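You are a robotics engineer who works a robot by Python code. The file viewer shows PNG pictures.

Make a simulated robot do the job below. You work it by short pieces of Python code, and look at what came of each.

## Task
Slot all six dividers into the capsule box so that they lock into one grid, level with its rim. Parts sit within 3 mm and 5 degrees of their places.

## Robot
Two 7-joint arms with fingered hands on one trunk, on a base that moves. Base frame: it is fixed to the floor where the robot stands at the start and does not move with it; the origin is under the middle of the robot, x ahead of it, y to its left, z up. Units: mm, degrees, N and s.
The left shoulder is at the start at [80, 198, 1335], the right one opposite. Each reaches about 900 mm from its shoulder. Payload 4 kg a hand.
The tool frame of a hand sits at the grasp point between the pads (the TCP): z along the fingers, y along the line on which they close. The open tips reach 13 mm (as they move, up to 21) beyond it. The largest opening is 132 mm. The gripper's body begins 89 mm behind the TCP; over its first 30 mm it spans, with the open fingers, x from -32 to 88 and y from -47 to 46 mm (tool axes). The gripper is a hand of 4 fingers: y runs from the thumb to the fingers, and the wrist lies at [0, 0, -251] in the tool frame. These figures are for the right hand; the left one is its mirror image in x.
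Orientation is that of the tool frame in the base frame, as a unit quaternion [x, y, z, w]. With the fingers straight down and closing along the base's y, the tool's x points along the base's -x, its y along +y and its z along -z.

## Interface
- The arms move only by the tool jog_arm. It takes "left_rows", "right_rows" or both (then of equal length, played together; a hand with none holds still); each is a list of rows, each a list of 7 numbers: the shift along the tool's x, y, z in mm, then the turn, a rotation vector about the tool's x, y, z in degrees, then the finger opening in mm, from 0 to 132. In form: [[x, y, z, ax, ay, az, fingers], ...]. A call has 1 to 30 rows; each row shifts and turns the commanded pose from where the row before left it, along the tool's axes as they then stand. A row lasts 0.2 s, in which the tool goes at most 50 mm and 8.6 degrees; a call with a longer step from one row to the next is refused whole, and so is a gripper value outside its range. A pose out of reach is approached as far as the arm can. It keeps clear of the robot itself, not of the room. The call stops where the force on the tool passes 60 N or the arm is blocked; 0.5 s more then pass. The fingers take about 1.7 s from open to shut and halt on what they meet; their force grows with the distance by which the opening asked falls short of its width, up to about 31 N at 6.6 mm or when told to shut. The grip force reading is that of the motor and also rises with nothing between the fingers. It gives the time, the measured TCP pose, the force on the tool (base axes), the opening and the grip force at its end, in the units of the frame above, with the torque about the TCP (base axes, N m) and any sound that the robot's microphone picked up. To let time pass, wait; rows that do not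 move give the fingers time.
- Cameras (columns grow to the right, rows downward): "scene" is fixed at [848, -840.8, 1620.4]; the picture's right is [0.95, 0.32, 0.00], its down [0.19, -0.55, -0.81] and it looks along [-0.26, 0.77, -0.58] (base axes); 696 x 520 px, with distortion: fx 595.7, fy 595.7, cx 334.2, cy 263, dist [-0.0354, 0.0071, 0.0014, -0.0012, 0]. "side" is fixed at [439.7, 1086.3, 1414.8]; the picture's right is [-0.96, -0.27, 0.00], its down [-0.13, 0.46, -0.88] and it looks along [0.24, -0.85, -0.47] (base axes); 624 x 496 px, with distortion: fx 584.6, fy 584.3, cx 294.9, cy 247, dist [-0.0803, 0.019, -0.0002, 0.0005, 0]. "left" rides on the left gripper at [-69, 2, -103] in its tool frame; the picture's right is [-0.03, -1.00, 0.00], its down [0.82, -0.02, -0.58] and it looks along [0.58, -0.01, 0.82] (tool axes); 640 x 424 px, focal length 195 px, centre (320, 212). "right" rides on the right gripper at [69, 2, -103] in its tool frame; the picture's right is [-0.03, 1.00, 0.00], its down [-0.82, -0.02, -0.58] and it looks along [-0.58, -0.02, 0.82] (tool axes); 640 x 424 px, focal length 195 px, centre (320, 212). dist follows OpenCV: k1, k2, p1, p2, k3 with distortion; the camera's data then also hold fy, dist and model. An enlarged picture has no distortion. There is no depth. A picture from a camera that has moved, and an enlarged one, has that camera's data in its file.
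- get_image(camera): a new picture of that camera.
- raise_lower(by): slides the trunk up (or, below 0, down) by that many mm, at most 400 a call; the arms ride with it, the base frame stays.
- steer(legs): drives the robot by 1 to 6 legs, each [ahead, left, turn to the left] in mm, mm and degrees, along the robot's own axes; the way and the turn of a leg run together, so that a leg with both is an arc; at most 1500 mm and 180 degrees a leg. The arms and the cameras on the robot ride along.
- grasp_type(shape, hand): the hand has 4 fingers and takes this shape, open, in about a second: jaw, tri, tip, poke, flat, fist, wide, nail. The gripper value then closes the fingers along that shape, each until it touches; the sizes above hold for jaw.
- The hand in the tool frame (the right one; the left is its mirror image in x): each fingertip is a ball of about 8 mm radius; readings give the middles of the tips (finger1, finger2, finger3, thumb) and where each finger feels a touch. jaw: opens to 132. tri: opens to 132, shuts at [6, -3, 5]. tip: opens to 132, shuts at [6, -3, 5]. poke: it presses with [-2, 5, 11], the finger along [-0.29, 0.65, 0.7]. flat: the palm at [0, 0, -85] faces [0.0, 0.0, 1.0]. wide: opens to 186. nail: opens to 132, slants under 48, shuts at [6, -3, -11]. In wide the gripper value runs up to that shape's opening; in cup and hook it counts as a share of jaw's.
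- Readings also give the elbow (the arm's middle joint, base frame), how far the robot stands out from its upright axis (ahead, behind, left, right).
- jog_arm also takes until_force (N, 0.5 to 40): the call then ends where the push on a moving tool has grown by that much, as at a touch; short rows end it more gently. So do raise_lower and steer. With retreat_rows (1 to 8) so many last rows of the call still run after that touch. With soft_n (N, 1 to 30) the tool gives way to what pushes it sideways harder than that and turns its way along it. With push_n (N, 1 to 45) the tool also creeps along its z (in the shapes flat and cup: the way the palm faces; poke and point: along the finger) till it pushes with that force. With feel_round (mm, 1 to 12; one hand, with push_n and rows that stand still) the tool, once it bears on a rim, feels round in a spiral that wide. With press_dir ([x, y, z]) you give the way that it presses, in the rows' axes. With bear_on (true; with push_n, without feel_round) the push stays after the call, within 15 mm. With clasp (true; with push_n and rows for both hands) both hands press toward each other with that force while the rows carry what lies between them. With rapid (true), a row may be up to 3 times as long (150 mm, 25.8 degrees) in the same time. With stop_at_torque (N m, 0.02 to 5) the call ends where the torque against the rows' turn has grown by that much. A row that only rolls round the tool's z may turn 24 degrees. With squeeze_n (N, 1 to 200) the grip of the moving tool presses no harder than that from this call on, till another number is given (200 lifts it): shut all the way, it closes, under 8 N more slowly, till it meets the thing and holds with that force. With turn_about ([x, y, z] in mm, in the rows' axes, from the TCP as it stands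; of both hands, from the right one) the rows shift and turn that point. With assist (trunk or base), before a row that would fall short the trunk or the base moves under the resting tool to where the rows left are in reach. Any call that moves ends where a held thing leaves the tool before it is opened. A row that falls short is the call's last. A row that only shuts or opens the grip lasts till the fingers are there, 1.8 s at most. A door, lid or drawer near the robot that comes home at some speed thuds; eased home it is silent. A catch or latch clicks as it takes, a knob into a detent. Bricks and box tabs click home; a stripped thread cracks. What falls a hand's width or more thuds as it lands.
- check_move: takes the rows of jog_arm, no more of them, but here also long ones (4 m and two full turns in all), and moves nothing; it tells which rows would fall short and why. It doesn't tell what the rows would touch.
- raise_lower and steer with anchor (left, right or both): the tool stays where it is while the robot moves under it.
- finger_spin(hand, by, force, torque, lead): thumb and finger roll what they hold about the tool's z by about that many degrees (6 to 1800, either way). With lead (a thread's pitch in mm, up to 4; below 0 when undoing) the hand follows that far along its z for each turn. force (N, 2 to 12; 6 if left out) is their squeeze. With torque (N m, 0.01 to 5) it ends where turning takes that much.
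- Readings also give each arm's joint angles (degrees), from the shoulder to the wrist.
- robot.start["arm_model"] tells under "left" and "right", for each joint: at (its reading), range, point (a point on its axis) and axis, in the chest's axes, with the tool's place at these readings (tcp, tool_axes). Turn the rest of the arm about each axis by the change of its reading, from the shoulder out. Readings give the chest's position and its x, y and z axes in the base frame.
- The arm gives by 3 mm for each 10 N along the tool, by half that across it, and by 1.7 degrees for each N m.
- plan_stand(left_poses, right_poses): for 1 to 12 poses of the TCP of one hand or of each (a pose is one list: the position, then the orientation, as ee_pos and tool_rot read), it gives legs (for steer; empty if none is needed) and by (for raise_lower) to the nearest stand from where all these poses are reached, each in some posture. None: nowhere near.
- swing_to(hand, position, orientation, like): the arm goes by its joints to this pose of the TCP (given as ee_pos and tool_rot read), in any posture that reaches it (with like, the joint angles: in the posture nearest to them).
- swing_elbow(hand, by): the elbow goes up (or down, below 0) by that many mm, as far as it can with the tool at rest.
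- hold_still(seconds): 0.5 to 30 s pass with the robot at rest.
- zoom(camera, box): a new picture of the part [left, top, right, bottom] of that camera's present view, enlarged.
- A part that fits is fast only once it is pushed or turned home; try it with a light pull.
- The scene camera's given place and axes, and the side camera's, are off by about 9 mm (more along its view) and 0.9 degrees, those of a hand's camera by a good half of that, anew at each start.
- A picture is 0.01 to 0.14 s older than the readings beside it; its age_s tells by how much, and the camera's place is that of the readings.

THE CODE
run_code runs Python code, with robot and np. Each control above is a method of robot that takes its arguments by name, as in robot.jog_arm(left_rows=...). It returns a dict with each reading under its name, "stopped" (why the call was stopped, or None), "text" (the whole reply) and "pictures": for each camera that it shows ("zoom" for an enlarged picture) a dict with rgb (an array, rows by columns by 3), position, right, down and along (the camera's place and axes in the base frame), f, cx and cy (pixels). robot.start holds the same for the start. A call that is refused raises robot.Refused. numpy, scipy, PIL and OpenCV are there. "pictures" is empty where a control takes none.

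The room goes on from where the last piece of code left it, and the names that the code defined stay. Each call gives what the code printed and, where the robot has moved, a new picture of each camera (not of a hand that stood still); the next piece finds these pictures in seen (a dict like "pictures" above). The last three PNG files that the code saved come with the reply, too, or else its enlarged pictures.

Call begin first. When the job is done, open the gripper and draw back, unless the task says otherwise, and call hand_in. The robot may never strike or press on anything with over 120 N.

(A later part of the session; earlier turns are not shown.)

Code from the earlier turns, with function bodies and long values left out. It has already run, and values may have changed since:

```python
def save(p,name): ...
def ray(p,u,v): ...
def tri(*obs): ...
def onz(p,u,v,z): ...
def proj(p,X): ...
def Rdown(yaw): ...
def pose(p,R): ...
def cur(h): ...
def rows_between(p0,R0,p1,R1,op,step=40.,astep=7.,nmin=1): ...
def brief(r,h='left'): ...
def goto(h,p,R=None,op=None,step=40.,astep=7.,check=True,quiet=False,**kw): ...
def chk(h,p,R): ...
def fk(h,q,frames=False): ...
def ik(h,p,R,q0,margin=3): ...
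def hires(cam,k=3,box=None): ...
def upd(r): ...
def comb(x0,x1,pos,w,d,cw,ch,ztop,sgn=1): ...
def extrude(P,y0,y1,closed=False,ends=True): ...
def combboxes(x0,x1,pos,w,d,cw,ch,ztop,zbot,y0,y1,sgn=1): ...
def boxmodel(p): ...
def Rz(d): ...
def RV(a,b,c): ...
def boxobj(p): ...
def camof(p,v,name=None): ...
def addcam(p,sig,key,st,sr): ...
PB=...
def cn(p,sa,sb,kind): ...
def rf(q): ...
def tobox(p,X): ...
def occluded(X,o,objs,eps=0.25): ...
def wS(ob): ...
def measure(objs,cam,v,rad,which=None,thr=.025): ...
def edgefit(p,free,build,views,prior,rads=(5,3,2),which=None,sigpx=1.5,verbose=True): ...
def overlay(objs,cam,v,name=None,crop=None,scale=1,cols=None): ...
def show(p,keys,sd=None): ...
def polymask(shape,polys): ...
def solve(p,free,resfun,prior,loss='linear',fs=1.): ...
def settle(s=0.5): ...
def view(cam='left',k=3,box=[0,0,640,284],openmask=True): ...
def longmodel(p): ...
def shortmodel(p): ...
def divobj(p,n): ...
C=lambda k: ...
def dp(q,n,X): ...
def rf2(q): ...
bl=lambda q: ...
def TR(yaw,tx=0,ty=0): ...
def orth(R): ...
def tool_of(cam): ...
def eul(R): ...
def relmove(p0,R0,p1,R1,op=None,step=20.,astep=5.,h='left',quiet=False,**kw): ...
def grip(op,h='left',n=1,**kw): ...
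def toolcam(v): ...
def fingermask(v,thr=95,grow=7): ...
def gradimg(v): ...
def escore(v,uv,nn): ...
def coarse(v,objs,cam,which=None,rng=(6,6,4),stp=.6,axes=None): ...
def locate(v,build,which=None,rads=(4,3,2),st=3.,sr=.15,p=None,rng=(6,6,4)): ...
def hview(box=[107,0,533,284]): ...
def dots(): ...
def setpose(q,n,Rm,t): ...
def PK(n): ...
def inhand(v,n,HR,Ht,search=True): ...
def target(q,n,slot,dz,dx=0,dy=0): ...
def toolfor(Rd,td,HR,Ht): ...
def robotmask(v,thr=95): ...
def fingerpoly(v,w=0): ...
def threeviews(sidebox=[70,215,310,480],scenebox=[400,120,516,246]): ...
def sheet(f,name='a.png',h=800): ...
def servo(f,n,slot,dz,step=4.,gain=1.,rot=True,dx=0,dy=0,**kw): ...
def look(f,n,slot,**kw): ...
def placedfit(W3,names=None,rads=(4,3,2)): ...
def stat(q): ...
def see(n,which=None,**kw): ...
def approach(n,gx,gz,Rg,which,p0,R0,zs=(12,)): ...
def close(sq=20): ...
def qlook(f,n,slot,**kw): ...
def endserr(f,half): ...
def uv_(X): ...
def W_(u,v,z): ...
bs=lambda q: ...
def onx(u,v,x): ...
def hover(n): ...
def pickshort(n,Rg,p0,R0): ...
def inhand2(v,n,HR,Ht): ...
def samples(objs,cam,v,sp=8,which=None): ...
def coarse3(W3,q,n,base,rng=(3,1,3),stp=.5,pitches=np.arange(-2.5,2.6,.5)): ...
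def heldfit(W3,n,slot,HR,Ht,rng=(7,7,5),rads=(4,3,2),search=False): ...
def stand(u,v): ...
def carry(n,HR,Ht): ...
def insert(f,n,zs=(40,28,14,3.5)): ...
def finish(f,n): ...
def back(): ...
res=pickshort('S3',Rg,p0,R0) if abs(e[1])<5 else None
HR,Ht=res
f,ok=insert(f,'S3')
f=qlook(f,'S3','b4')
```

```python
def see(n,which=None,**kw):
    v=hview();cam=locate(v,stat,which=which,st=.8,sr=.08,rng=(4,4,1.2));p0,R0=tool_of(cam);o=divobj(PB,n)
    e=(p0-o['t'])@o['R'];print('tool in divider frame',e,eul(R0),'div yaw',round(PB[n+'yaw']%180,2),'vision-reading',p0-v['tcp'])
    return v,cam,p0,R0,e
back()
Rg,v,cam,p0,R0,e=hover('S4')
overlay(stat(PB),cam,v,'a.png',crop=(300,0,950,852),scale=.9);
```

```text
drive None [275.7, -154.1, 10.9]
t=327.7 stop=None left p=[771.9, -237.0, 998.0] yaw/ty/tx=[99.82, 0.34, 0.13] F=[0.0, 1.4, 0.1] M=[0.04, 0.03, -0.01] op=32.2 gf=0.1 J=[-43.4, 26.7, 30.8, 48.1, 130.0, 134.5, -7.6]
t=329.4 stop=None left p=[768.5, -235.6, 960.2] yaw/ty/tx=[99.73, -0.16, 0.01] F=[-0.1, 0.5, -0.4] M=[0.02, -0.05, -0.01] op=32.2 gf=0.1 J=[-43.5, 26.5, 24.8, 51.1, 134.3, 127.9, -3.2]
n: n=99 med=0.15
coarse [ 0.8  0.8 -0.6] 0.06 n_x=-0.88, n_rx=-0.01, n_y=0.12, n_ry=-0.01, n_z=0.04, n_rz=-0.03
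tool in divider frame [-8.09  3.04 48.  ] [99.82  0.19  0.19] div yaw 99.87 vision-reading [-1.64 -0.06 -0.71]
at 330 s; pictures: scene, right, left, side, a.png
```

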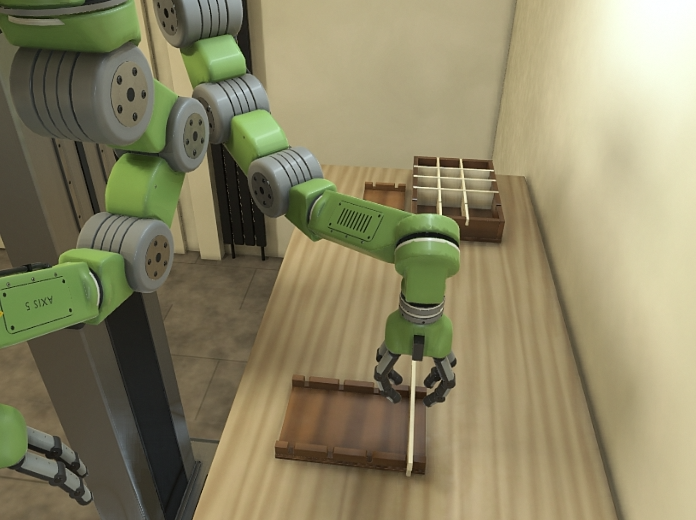

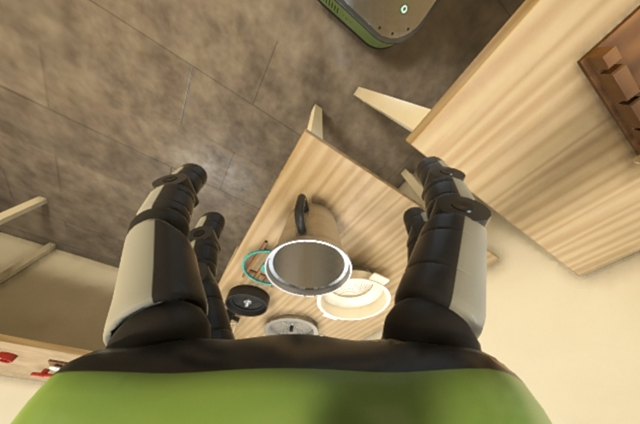

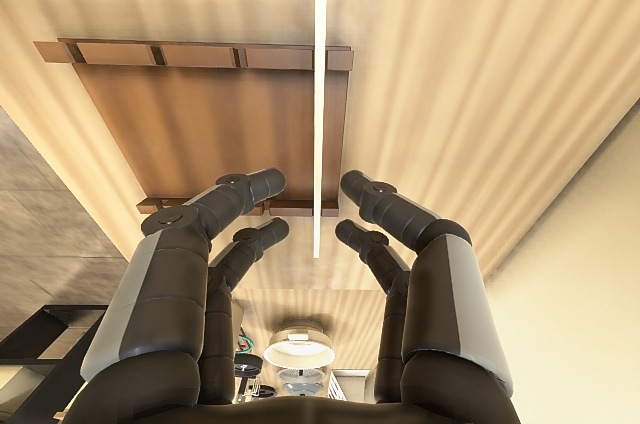

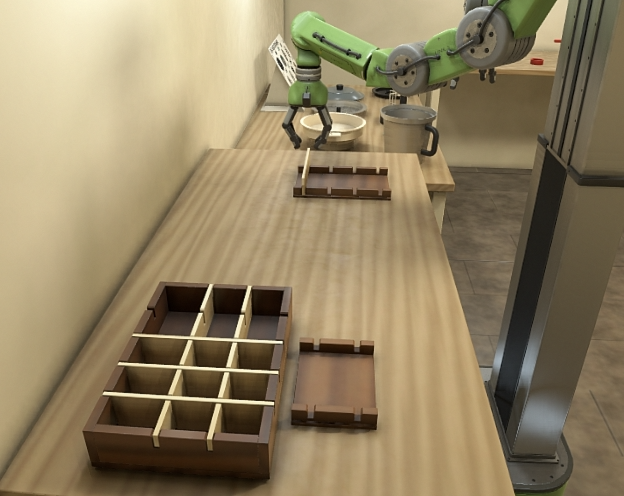

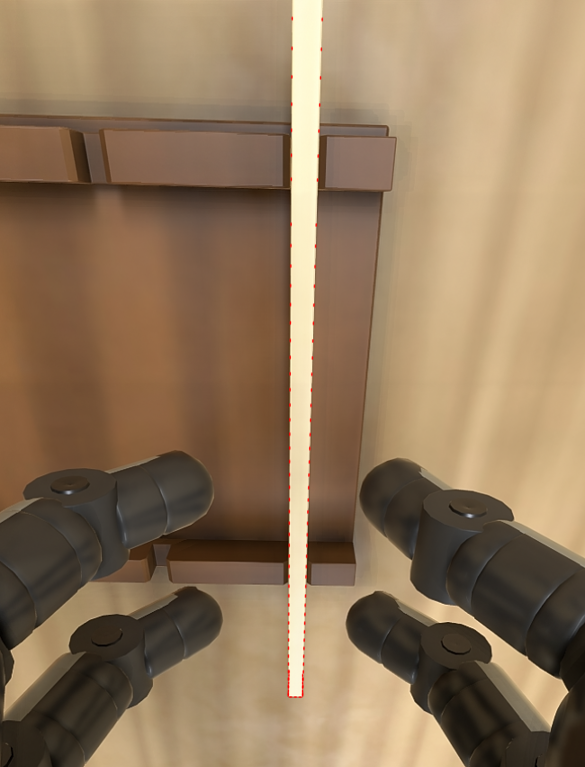

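```python
def hview(box=[107,0,533,400]):
    v=view(box=box,openmask=False);v['mask']=fingermask(v);return v
res=pickshort('S4',Rg,p0,R0)
print(res is not None)
if res is not None:
    HR,Ht=res
    f=carry('S4',HR,Ht);sheet(f,h=700)
```

```text
t=331.4 stop=None left p=[772.1, -236.6, 927.4] yaw/ty/tx=[101.12, 0.27, 0.22] F=[0.1, 0.2, 0.2] M=[-0.01, -0.02, 0.0] op=32.2 gf=0.0 J=[-43.4, 29.9, 18.6, 48.4, 139.2, 119.8, 2.9]
n: n=206 med=0.18
coarse [0.8 2.  0. ] 0.06 n_x=-1.22, n_rx=-0.01, n_y=0.28, n_ry=-0.03, n_z=-0.04, n_rz=-0.03
tool in divider frame [-10.93  -1.12  15.68] [101.18  -0.15  -0.18] div yaw 99.87 vision-reading [-0.79 -1.23  0.08]
t=333.6 stop=None left p=[770.3, -236.3, 904.1] yaw/ty/tx=[101.77, 0.06, -0.25] F=[0.4, 0.2, 0.2] M=[0.0, 0.03, 0.0] op=32.2 gf=0.0 J=[-43.3, 30.2, 15.7, 47.8, 142.2, 114.7, 6.1]
n: n=95 med=0.26
coarse [-0.4  1.4  0. ] 0.06 n_x=-0.07, n_rx=-0.01, n_y=0.14, n_ry=-0.01, n_z=0.10, n_rz=0.01
tool in divider frame [-7.83  0.8  -6.58] [101.66  -0.06   0.34] div yaw 99.87 vision-reading [-1.26  1.    1.22]
t=334.7 stop=None left p=[770.9, -236.4, 904.2] yaw/ty/tx=[101.77, 0.06, -0.25] F=[-0.2, -0.1, -0.2] M=[-0.02, 0.02, 0.01] op=32.2 gf=0.1 J=[-43.3, 30.8, 15.2, 47.3, 142.6, 114.1, 6.4]
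n: n=98 med=0.29
coarse [ 1.4  0.8 -0.6] 0.058 n_x=-1.15, n_rx=-0.02, n_y=0.22, n_ry=0.00, n_z=-0.00, n_rz=-0.04
tool in divider frame [-9.67 -0.08 -7.98] [101.63  -0.16   0.14] div yaw 99.87 vision-reading [-0.58 -0.36 -0.29]
t=336.5 stop=None left p=[770.9, -236.3, 904.1] yaw/ty/tx=[101.77, 0.06, -0.25] F=[-1.1, -0.5, 0.3] M=[0.02, 0.01, 0.01] op=12.4 gf=0.1 J=[-43.3, 30.7, 15.2, 47.4, 142.6, 114.1, 6.4]
[[-18.2, 12.9, 4.7], [18.0, 13.0, 5.2], [17.2, -13.0, 4.8], [-17.6, -14.4, 4.7]]
t=338.4 stop=None left p=[770.9, -236.3, 904.1] yaw/ty/tx=[101.77, 0.06, -0.25] F=[0.0, -0.2, 0.0] M=[-0.06, -0.03, 0.02] op=10.7 gf=20.8 J=[-43.3, 30.7, 15.2, 47.4, 142.6, 114.1, 6.5]
[[-17.5, 6.5, 2.3], [17.6, 7.7, 3.5], [18.0, -7.8, 2.9], [-17.9, -9.5, 3.1]] [[-17.4, 2.3, 2.0], [18.4, 2.9, 2.8], [17.2, -2.4, 3.3], [-18.3, -4.1, 3.3]] [-0.01, -0.11, -0.19]
t=340.4 stop=None left p=[771.4, -237.3, 926.8] yaw/ty/tx=[101.77, 0.06, -0.25] F=[-0.6, -0.4, 0.1] M=[0.0, -0.05, 0.03] op=10.7 gf=20.1 J=[-43.3, 29.3, 18.8, 49.1, 139.5, 119.7, 3.4]
t=341.7 stop=None left p=[771.0, -237.8, 999.6] yaw/ty/tx=[101.77, -0.03, -0.32] F=[-0.1, 0.1, 0.0] M=[0.0, -0.01, -0.01] op=10.6 gf=19.9 J=[-43.2, 26.4, 30.1, 50.7, 129.0, 136.3, -7.2]
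none: n=83 med=0.49
in hand t [-9.65 -0.18 -8.01] -> [-9.64 -0.9  -8.08] rot change [-0.16 -0.07  0.52]
True
[ 730.23  425.98 1001.  ] [11.46 -0.44  0.21]
t=345.1 stop=None left p=[756.3, -2.6, 1002.0] yaw/ty/tx=[99.57, -0.15, 0.17] F=[0.4, 0.4, 0.0] M=[0.03, 0.0, -0.02] op=10.6 gf=20.1 J=[-18.2, -2.8, 55.1, 60.8, 119.4, 148.2, -43.5]
t=349.5 stop=None left p=[755.5, 91.8, 1003.4] yaw/ty/tx=[11.93, 0.62, 0.4] F=[0.6, -0.3, -0.3] M=[0.01, 0.01, 0.05] op=10.6 gf=19.9 J=[-6.1, -8.8, 73.0, 42.5, 127.9, 136.9, -134.5]
drive None [222.2, 123.0, 10.5]
t=354.4 stop=None left p=[731.7, 426.8, 1000.9] yaw/ty/tx=[11.36, 0.35, 0.08] F=[0.2, -0.5, 0.0] M=[0.01, -0.05, -0.01] op=10.6 gf=20.4 J=[1.3, 1.5, 66.6, 36.5, 131.0, 132.6, -139.4]
t=355.9 stop=None left p=[728.5, 425.0, 976.5] yaw/ty/tx=[11.36, 0.36, 0.19] F=[-0.7, 0.3, 0.1] M=[0.03, -0.01, 0.01] op=10.7 gf=19.6 J=[1.1, 1.4, 62.6, 38.1, 133.8, 128.3, -136.2]
n: n=884 med=0.22
coarse [-1.6  0.2 -0.8] 0.054 n_x=0.05, n_rx=0.02, n_y=-0.77, n_ry=0.06, n_z=-1.54, n_rz=0.07
search 0.171 0.5 [1.  0.  1.5]
n: n=980 med=0.21  Fs: n=1749 med=0.20  Fc: n=1042 med=0.35
box moved [ 0.02  0.02 -0.02] | in hand [-10.58  -1.12  -9.61] change [-0.94 -0.23 -1.54] [ 1.48  0.43 -0.03]
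ERR along/across/up [-0.24 -1.48 72.  ] roll/pitch/yaw [ 1.35  0.53 -0.2 ] sd [0.07 0.07 0.05 0.03 0.19 0.04]
at 356 s; pictures: scene, right, left, side, a.png
```

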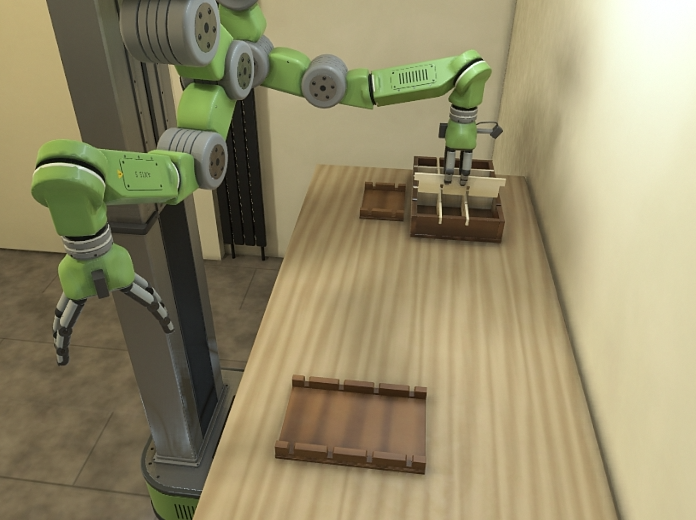

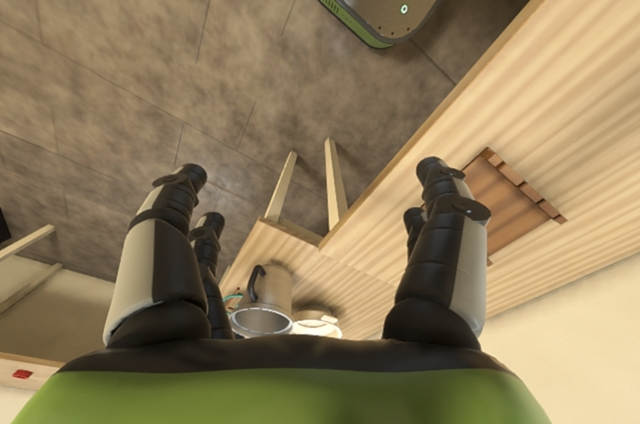

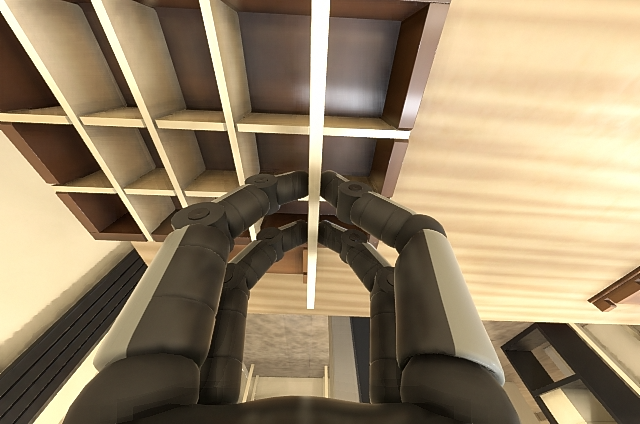

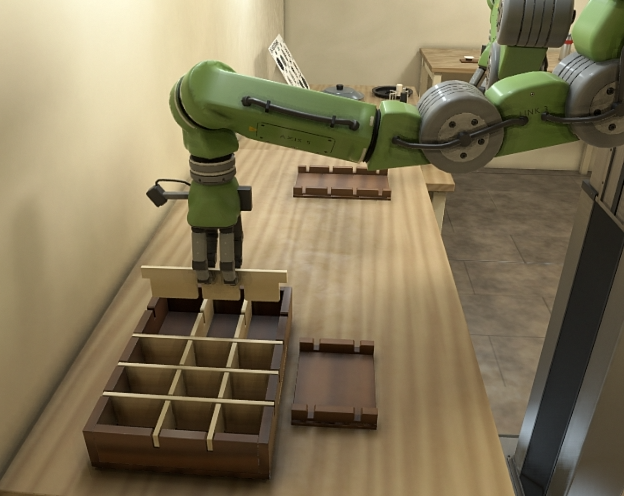

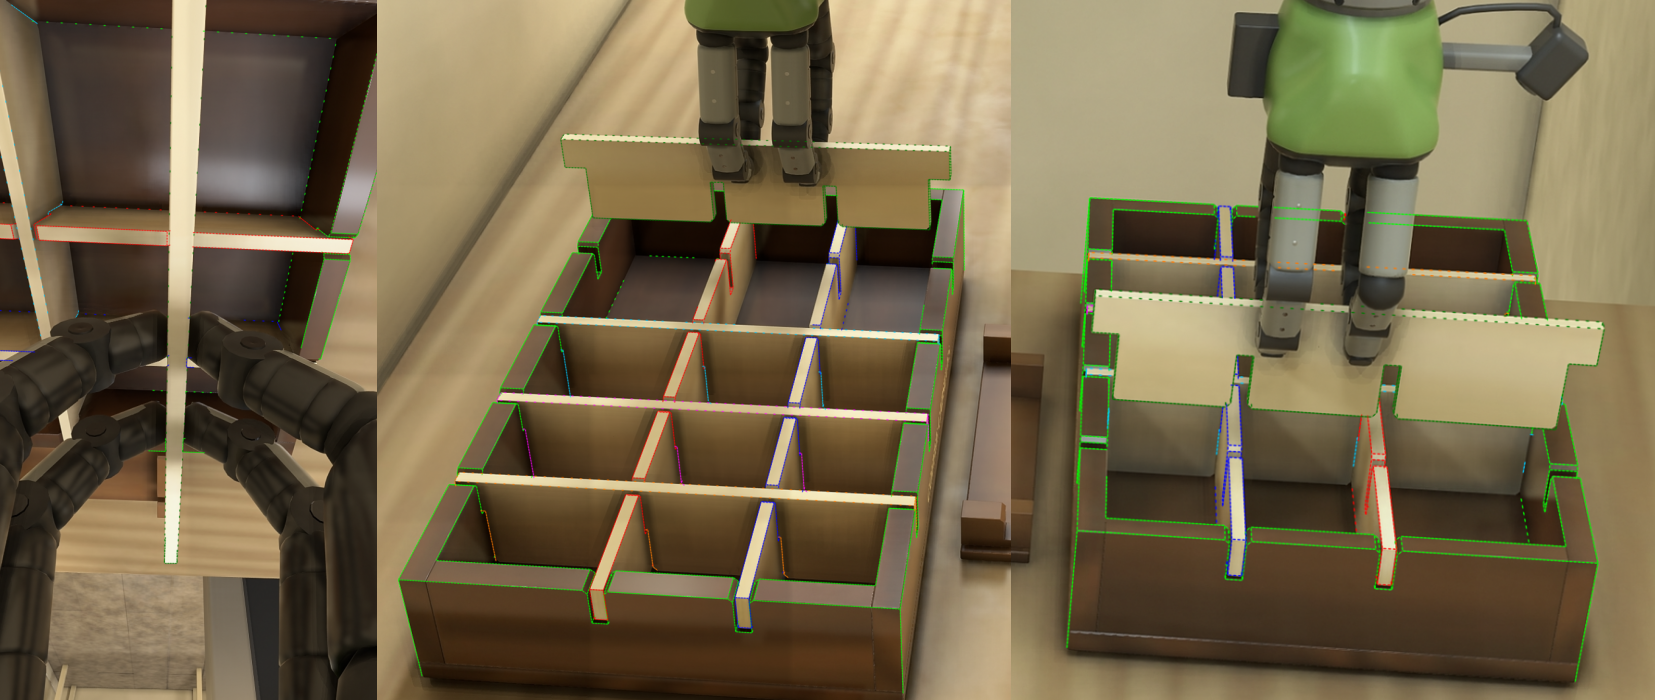

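```python
f,ok=insert(f,'S4',zs=(40,28,14,5));print(ok)
sheet(f,h=600)
```

```text
t=357.7 stop=None left p=[729.3, 427.9, 959.0] yaw/ty/tx=[11.82, -0.17, -0.56] F=[-0.3, 0.2, -0.5] M=[0.02, -0.02, 0.01] op=10.8 gf=20.1 J=[1.9, 1.4, 59.7, 39.4, 136.8, 124.9, -134.3]
n: n=960 med=0.22  Fs: n=1693 med=0.21  Fc: n=1093 med=0.34
box moved [ 0.01  0.01 -0.02] | in hand [-10.52  -1.12  -9.61] change [ 0.06 -0.    0.  ] [ 0.05  0.02 -0.01]
ERR along/across/up [ 0.22  1.74 54.96] roll/pitch/yaw [0.53 0.11 0.27] sd [0.07 0.06 0.05 0.04 0.17 0.04] F [-0.08, -0.07, -0.51]
t=358.7 stop=None left p=[730.4, 425.5, 959.9] yaw/ty/tx=[11.82, -0.16, -0.44] F=[1.3, -0.3, 0.1] M=[0.0, -0.02, -0.03] op=10.8 gf=20.6 J=[1.7, 1.4, 59.7, 39.4, 136.8, 124.9, -134.1]
n: n=950 med=0.21  Fs: n=1697 med=0.21  Fc: n=1084 med=0.33
box moved [ 0.01  0.01 -0.02] | in hand [-10.52  -1.13  -9.61] change [ 0.01 -0.   -0.  ] [-0.01 -0.01  0.  ]
ERR along/across/up [ 0.39  0.33 55.19] roll/pitch/yaw [0.52 0.1  0.26] sd [0.07 0.06 0.05 0.03 0.17 0.04] F [0.03, 0.26, -0.2]
t=361.0 stop=None left p=[728.7, 426.5, 942.7] yaw/ty/tx=[11.82, -0.16, -0.44] F=[-0.2, -0.4, 0.7] M=[-0.03, 0.01, 0.0] op=10.8 gf=20.0 J=[1.6, 1.7, 57.2, 39.9, 138.5, 122.0, -132.3]
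n: n=935 med=0.21  Fs: n=1727 med=0.21  Fc: n=1048 med=0.34
box moved [ 0.02 -0.   -0.02] | in hand [-10.44  -1.12  -9.56] change [0.07 0.01 0.05] [ 0.34 -0.02 -0.01]
ERR along/across/up [-0.63 -0.31 38.58] roll/pitch/yaw [0.88 0.07 0.27] sd [0.08 0.06 0.05 0.04 0.25 0.04] F [-0.21, -0.14, -0.46]
t=363.2 stop=None left p=[729.3, 425.9, 933.3] yaw/ty/tx=[11.82, -0.17, -0.56] F=[0.5, -0.9, -1.3] M=[0.03, -0.02, -0.03] op=10.8 gf=19.8 J=[1.8, 2.1, 55.5, 39.9, 139.6, 120.2, -131.4]
n: n=912 med=0.24  Fs: n=1711 med=0.22  Fc: n=1094 med=0.34
box moved [ 0.01 -0.   -0.02] | in hand [-10.47  -1.12  -9.58] change [-0.02 -0.   -0.02] [-0.11  0.03  0.01]
ERR along/across/up [-0.32  0.82 29.29] roll/pitch/yaw [0.77 0.09 0.28] sd [0.08 0.05 0.06 0.04 0.24 0.04] F [-0.07, 0.19, -0.39]
t=365.6 stop=None left p=[730.2, 425.2, 919.3] yaw/ty/tx=[11.82, -0.16, -0.44] F=[-0.3, 1.8, 2.2] M=[-0.03, 0.11, 0.02] op=10.8 gf=19.9 J=[1.5, 3.0, 52.9, 39.7, 141.0, 117.5, -129.7]
n: n=1004 med=0.24  Fs: n=1642 med=0.32  Fc: n=1033 med=0.46
box moved [ 0.02  0.   -0.01] | in hand [-10.46  -1.06  -9.42] change [0.   0.06 0.16] [ 1.02  0.77 -0.1 ]
ERR along/across/up [ 0.27 -0.74 14.77] roll/pitch/yaw [1.78 0.97 0.18] sd [0.1  0.05 0.06 0.03 0.07 0.05] F [0.09, 1.76, 1.51]
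t=367.4 stop=None left p=[729.0, 425.7, 906.8] yaw/ty/tx=[11.71, -0.16, -0.44] F=[-0.4, 1.0, 0.2] M=[0.02, 0.04, -0.01] op=10.5 gf=20.0 J=[1.6, 3.6, 51.0, 39.6, 142.2, 115.3, -128.6]
n: n=982 med=0.28  Fs: n=1740 med=0.30  Fc: n=938 med=0.41
box moved [ 0.01 -0.   -0.02] | in hand [-10.26  -0.99  -9.55] change [ 0.2   0.07 -0.13] [-0.03 -0.45 -0.14]
ERR along/across/up [ 0.17 -0.45  3.38] roll/pitch/yaw [ 1.78  0.42 -0.01] sd [0.17 0.06 0.06 0.03 0.07 0.05] F [-1.22, 1.14, -0.52]
True
at 368 s; pictures: scene, left, side, a.png
```

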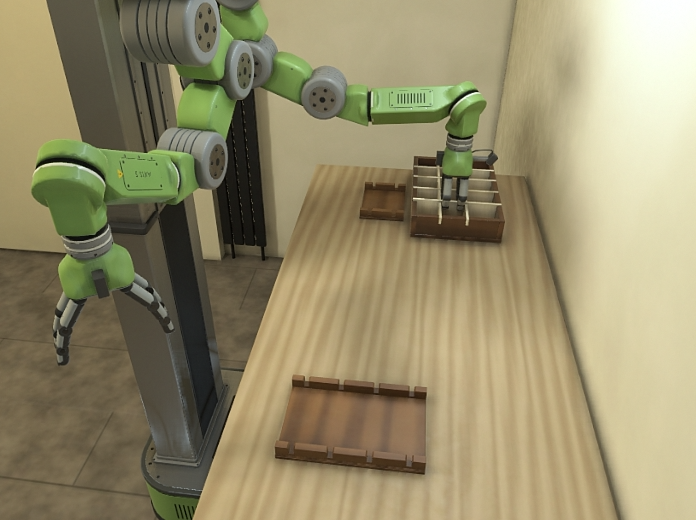

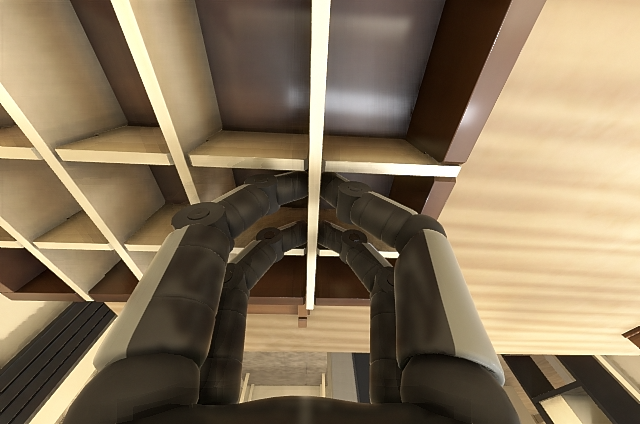

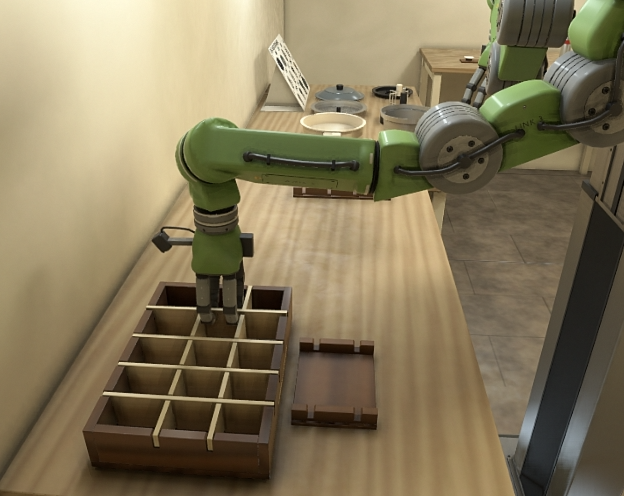

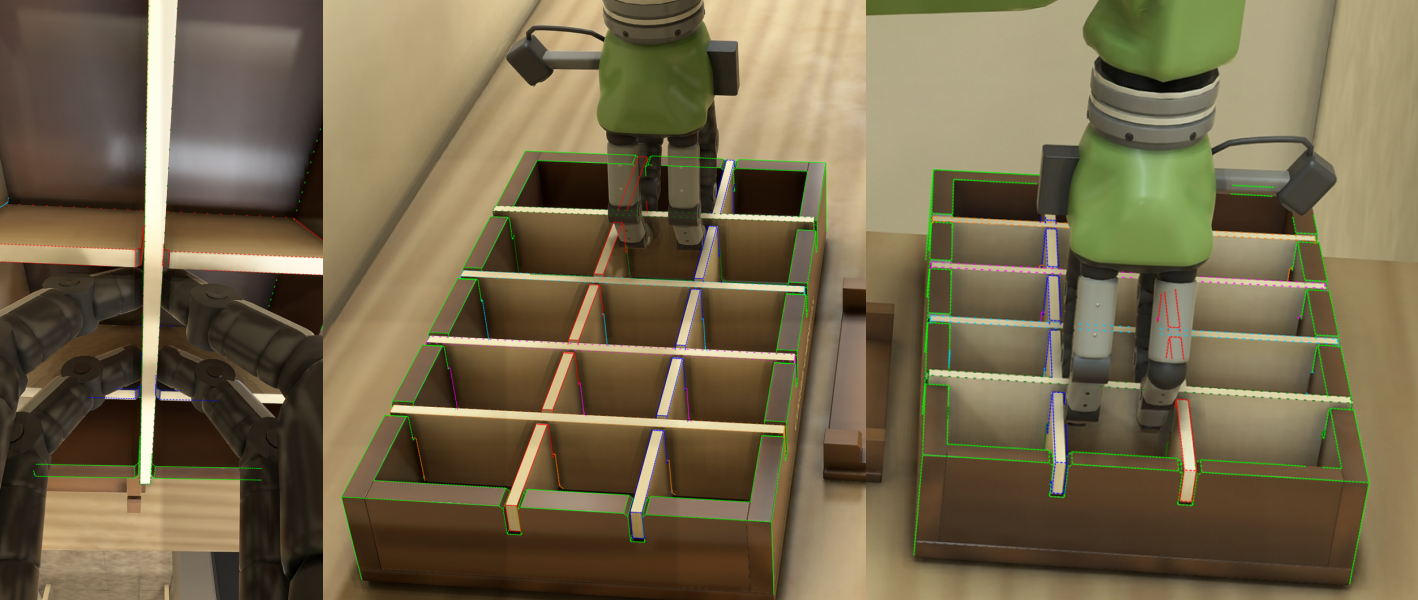

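```python
g=finish(f,'S4');sheet(g,h=700)
```

```text
t=369.2 stop=None left p=[729.1, 425.5, 904.8] yaw/ty/tx=[11.71, -0.17, -0.56] F=[-0.7, -0.2, 1.4] M=[0.02, 0.02, -0.01] op=10.6 gf=20.1 J=[1.7, 4.0, 50.3, 39.5, 142.7, 114.6, -128.3]
n: n=1028 med=0.32  Fs: n=1704 med=0.30  Fc: n=932 med=0.40
box moved [-0.   -0.   -0.02] | in hand [-10.16  -1.07  -9.66] change [ 0.11 -0.09 -0.11] [-0.08 -0.12 -0.  ]
ERR along/across/up [ 0.32 -0.05  0.22] roll/pitch/yaw [ 1.71  0.26 -0.06] sd [0.17 0.06 0.06 0.03 0.07 0.05] F [0.24, -0.38, 0.47]
t=370.9 stop=None left p=[731.1, 426.3, 903.7] yaw/ty/tx=[11.71, -0.16, -0.44] F=[0.6, -0.7, 0.7] M=[0.01, -0.02, -0.02] op=20.3 gf=0.0 J=[1.6, 3.9, 50.3, 39.5, 142.7, 114.5, -128.2]
[[-17.7, 12.8, 3.1], [18.0, 13.6, 2.6], [18.2, -13.2, 2.6], [-18.0, -13.8, 3.3]]
t=372.6 stop=None left p=[728.9, 425.6, 927.1] yaw/ty/tx=[11.7, -0.29, -0.55] F=[-0.2, -0.7, -0.1] M=[0.01, 0.04, 0.02] op=23.0 gf=0.0 J=[1.8, 2.2, 54.4, 40.2, 140.2, 119.2, -130.8]
t=373.6 stop=None left p=[726.3, 427.5, 995.8] yaw/ty/tx=[11.93, -0.4, -0.53] F=[-0.3, 0.0, 0.4] M=[0.01, -0.02, 0.02] op=31.7 gf=0.1 J=[2.0, -0.2, 65.9, 39.0, 132.4, 131.8, -138.8]
n: n=1148 med=0.32
coarse [-0.  -0.6  0.2] 0.056 n_x=-0.05, n_rx=-0.01, n_y=-0.51, n_ry=-0.07, n_z=0.26, n_rz=-0.05
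n: n=1118 med=0.19  Fs: n=1790 med=0.18  Fc: n=1172 med=0.32
box moved [ 0.04 -0.   -0.01]
L1 along/across/up [-0.09  0.08 -0.07] roll/pitch/yaw [-0.16  0.04  0.09]
L2 along/across/up [-0.14 -0.01 -0.08] roll/pitch/yaw [-0.09  0.02 -0.01]
S1 along/across/up [-0.25  0.05 -0.28] roll/pitch/yaw [ 0.56 -0.03  0.03]
S2 along/across/up [ 0.1   0.13 -0.29] roll/pitch/yaw [ 0.08 -0.03 -0.04]
S3 along/across/up [-0.53 -0.01 -0.29] roll/pitch/yaw [ 0.12 -0.05  0.09]
S4 along/across/up [-0.03  0.04 -0.27] roll/pitch/yaw [ 0.42 -0.05 -0.01]
at 374 s; pictures: scene, left, side, a.png
```

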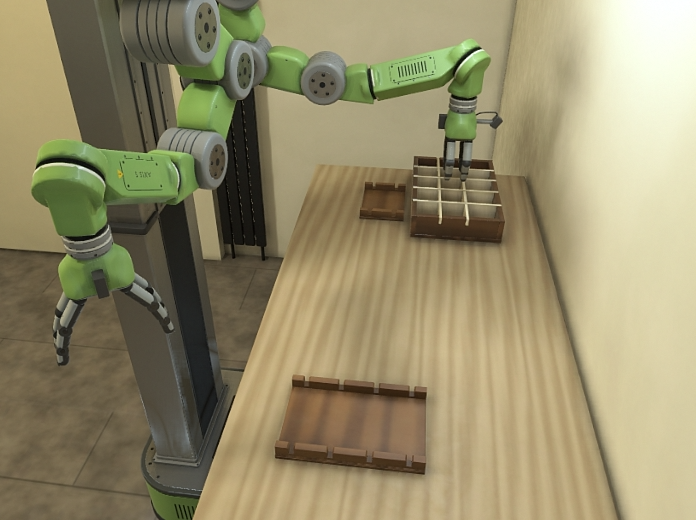

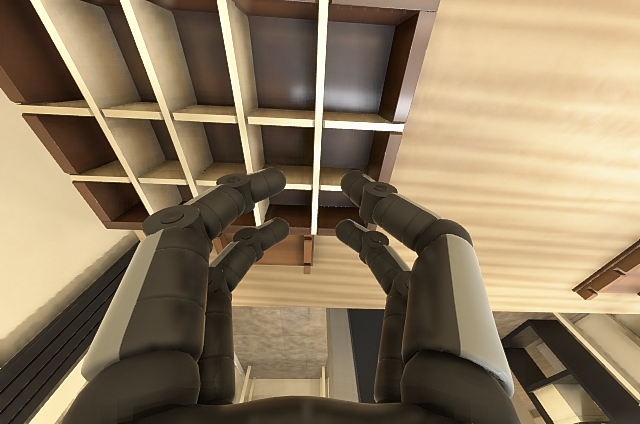

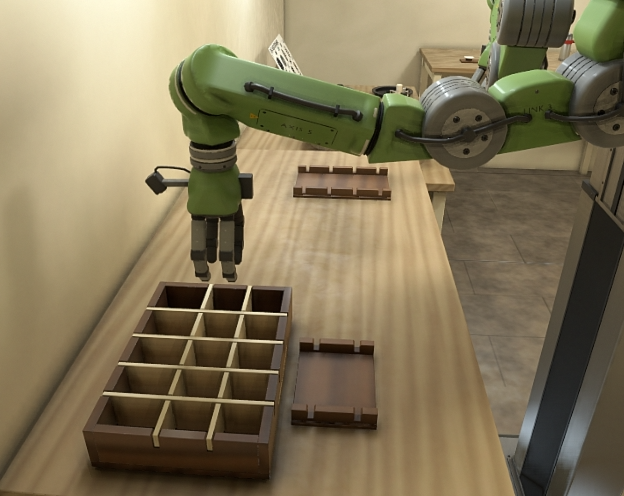

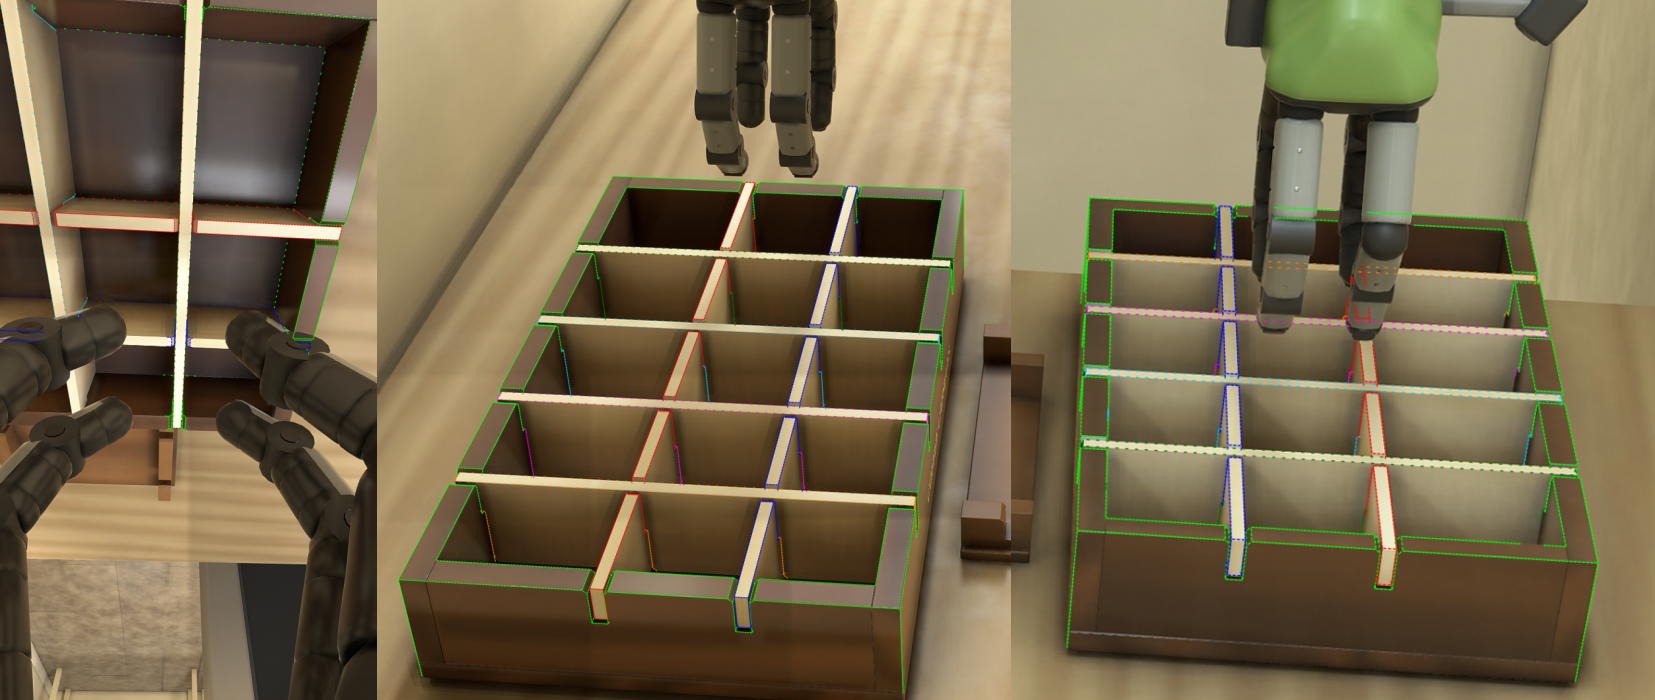

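```python
settle()
r=goto('left',W_(600,230,1040),Rdown(40),op=132,step=25);settle()
r=upd(robot.steer(legs=[[-160,0,0]]));print(r['stopped'],r['robot x, y, heading'])
r=upd(robot.hold_still(seconds=3));brief(r,'left');brief(r,'right')
s=hires('side',4,[70,270,400,490]);c=hires('scene',6,[400,150,516,246])
g=placedfit({'Fs':s,'Fc':c})
save(s,'a.png');save(c,'b.png')
```

```text
t=377.6 stop=None left p=[545.9, 339.3, 1043.0] yaw/ty/tx=[40.24, -0.19, -0.18] F=[0.2, -1.1, 0.5] M=[-0.01, -0.02, -0.02] op=132.0 gf=0.1 J=[-7.9, -54.2, 90.5, 79.3, 113.9, 155.3, -118.6]
None [69.8, 89.3, 10.5]
t=382.8 stop=None left p=[393.7, 312.1, 1042.4] yaw/ty/tx=[40.35, 0.03, -0.25] F=[0.8, 0.2, 0.0] M=[0.02, -0.03, 0.0] op=132.0 gf=0.1 J=[-7.9, -54.2, 90.6, 79.2, 113.8, 155.3, -118.6]
t=382.8 stop=None right p=[193.0, -374.7, 1048.9] yaw/ty/tx=[-45.54, 0.04, -0.11] F=[-0.5, -0.2, 0.1] M=[0.0, 0.01, -0.02] op=131.7 gf=0.1 J=[98.4, -51.9, 89.0, 80.4, 108.6, 160.8, -23.6]
Fs: n=1794 med=0.18  Fc: n=1295 med=0.31
box moved [ 0.02 -0.02 -0.03]
L1 along/across/up [-0.18  0.03 -0.14] roll/pitch/yaw [-0.92  0.05  0.1 ]
L2 along/across/up [-0.15 -0.02 -0.12] roll/pitch/yaw [-0.87  0.03 -0.01]
S1 along/across/up [-0.35  0.1  -0.28] roll/pitch/yaw [ 0.61 -0.05  0.09]
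S2 along/across/up [ 0.03  0.14 -0.3 ] roll/pitch/yaw [-0.04 -0.05  0.02]
S3 along/across/up [-0.61 -0.   -0.25] roll/pitch/yaw [ 0.28 -0.05  0.11]
S4 along/across/up [ 0.09 -0.02 -0.28] roll/pitch/yaw [ 0.11 -0.04  0.04]
at 383 s; pictures: scene, right, left, side, a.png, b.png
```

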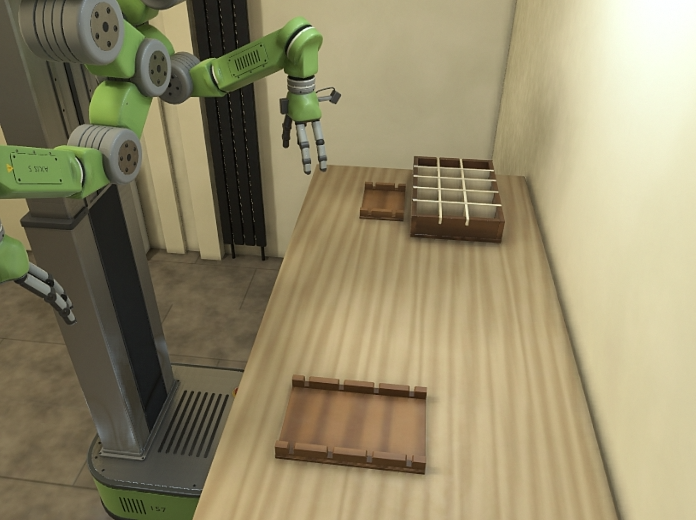

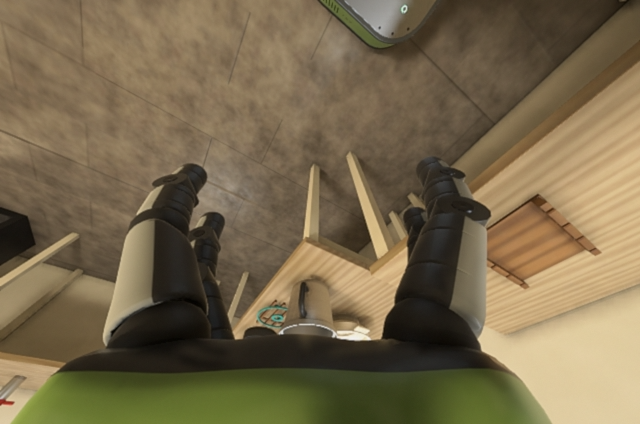

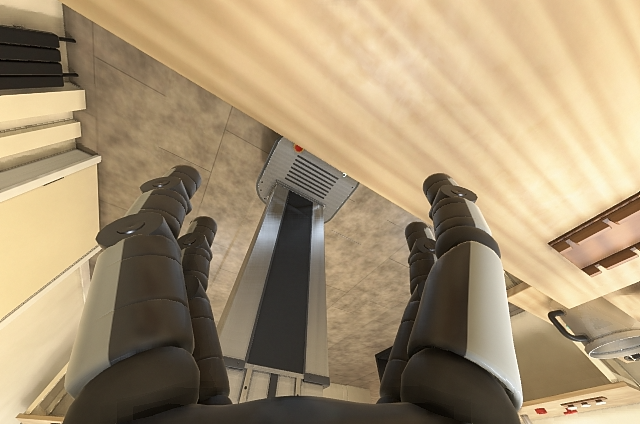

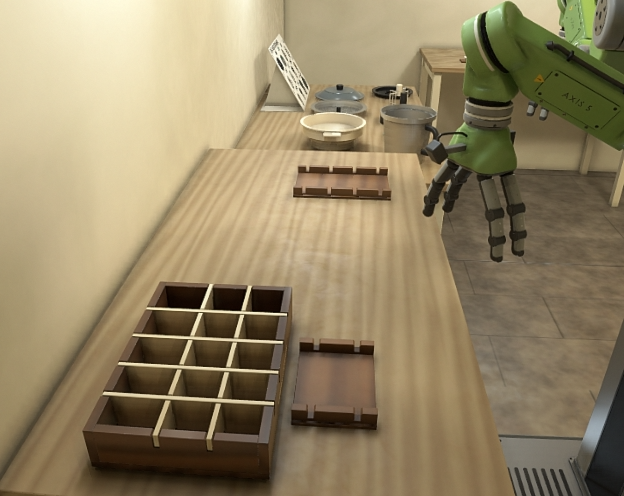

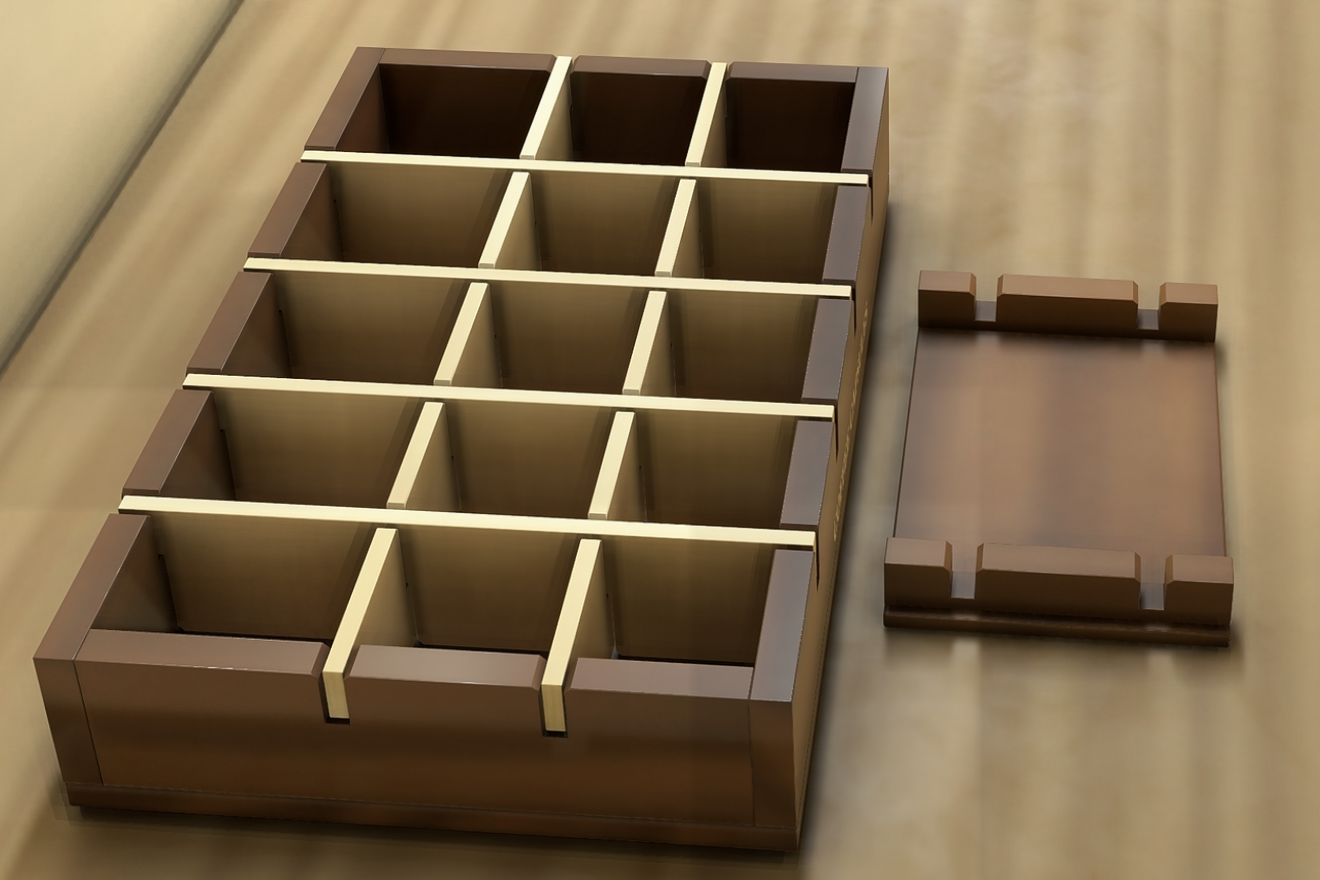

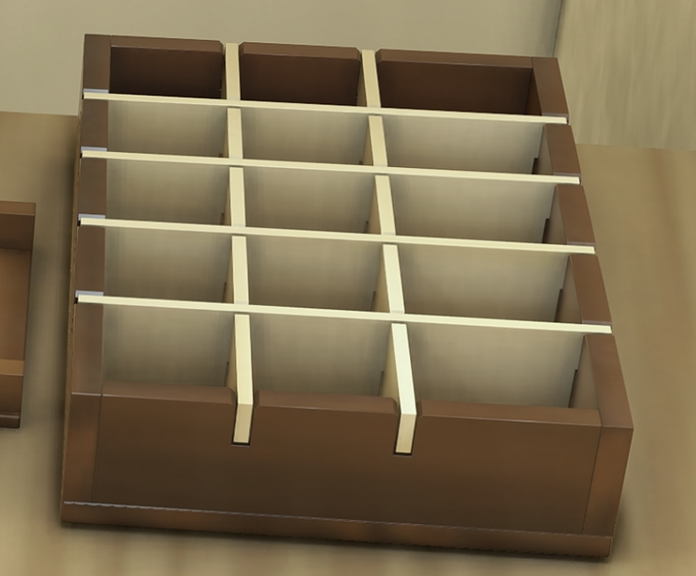

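Request:
hand_in()

```text
Handed in.
```

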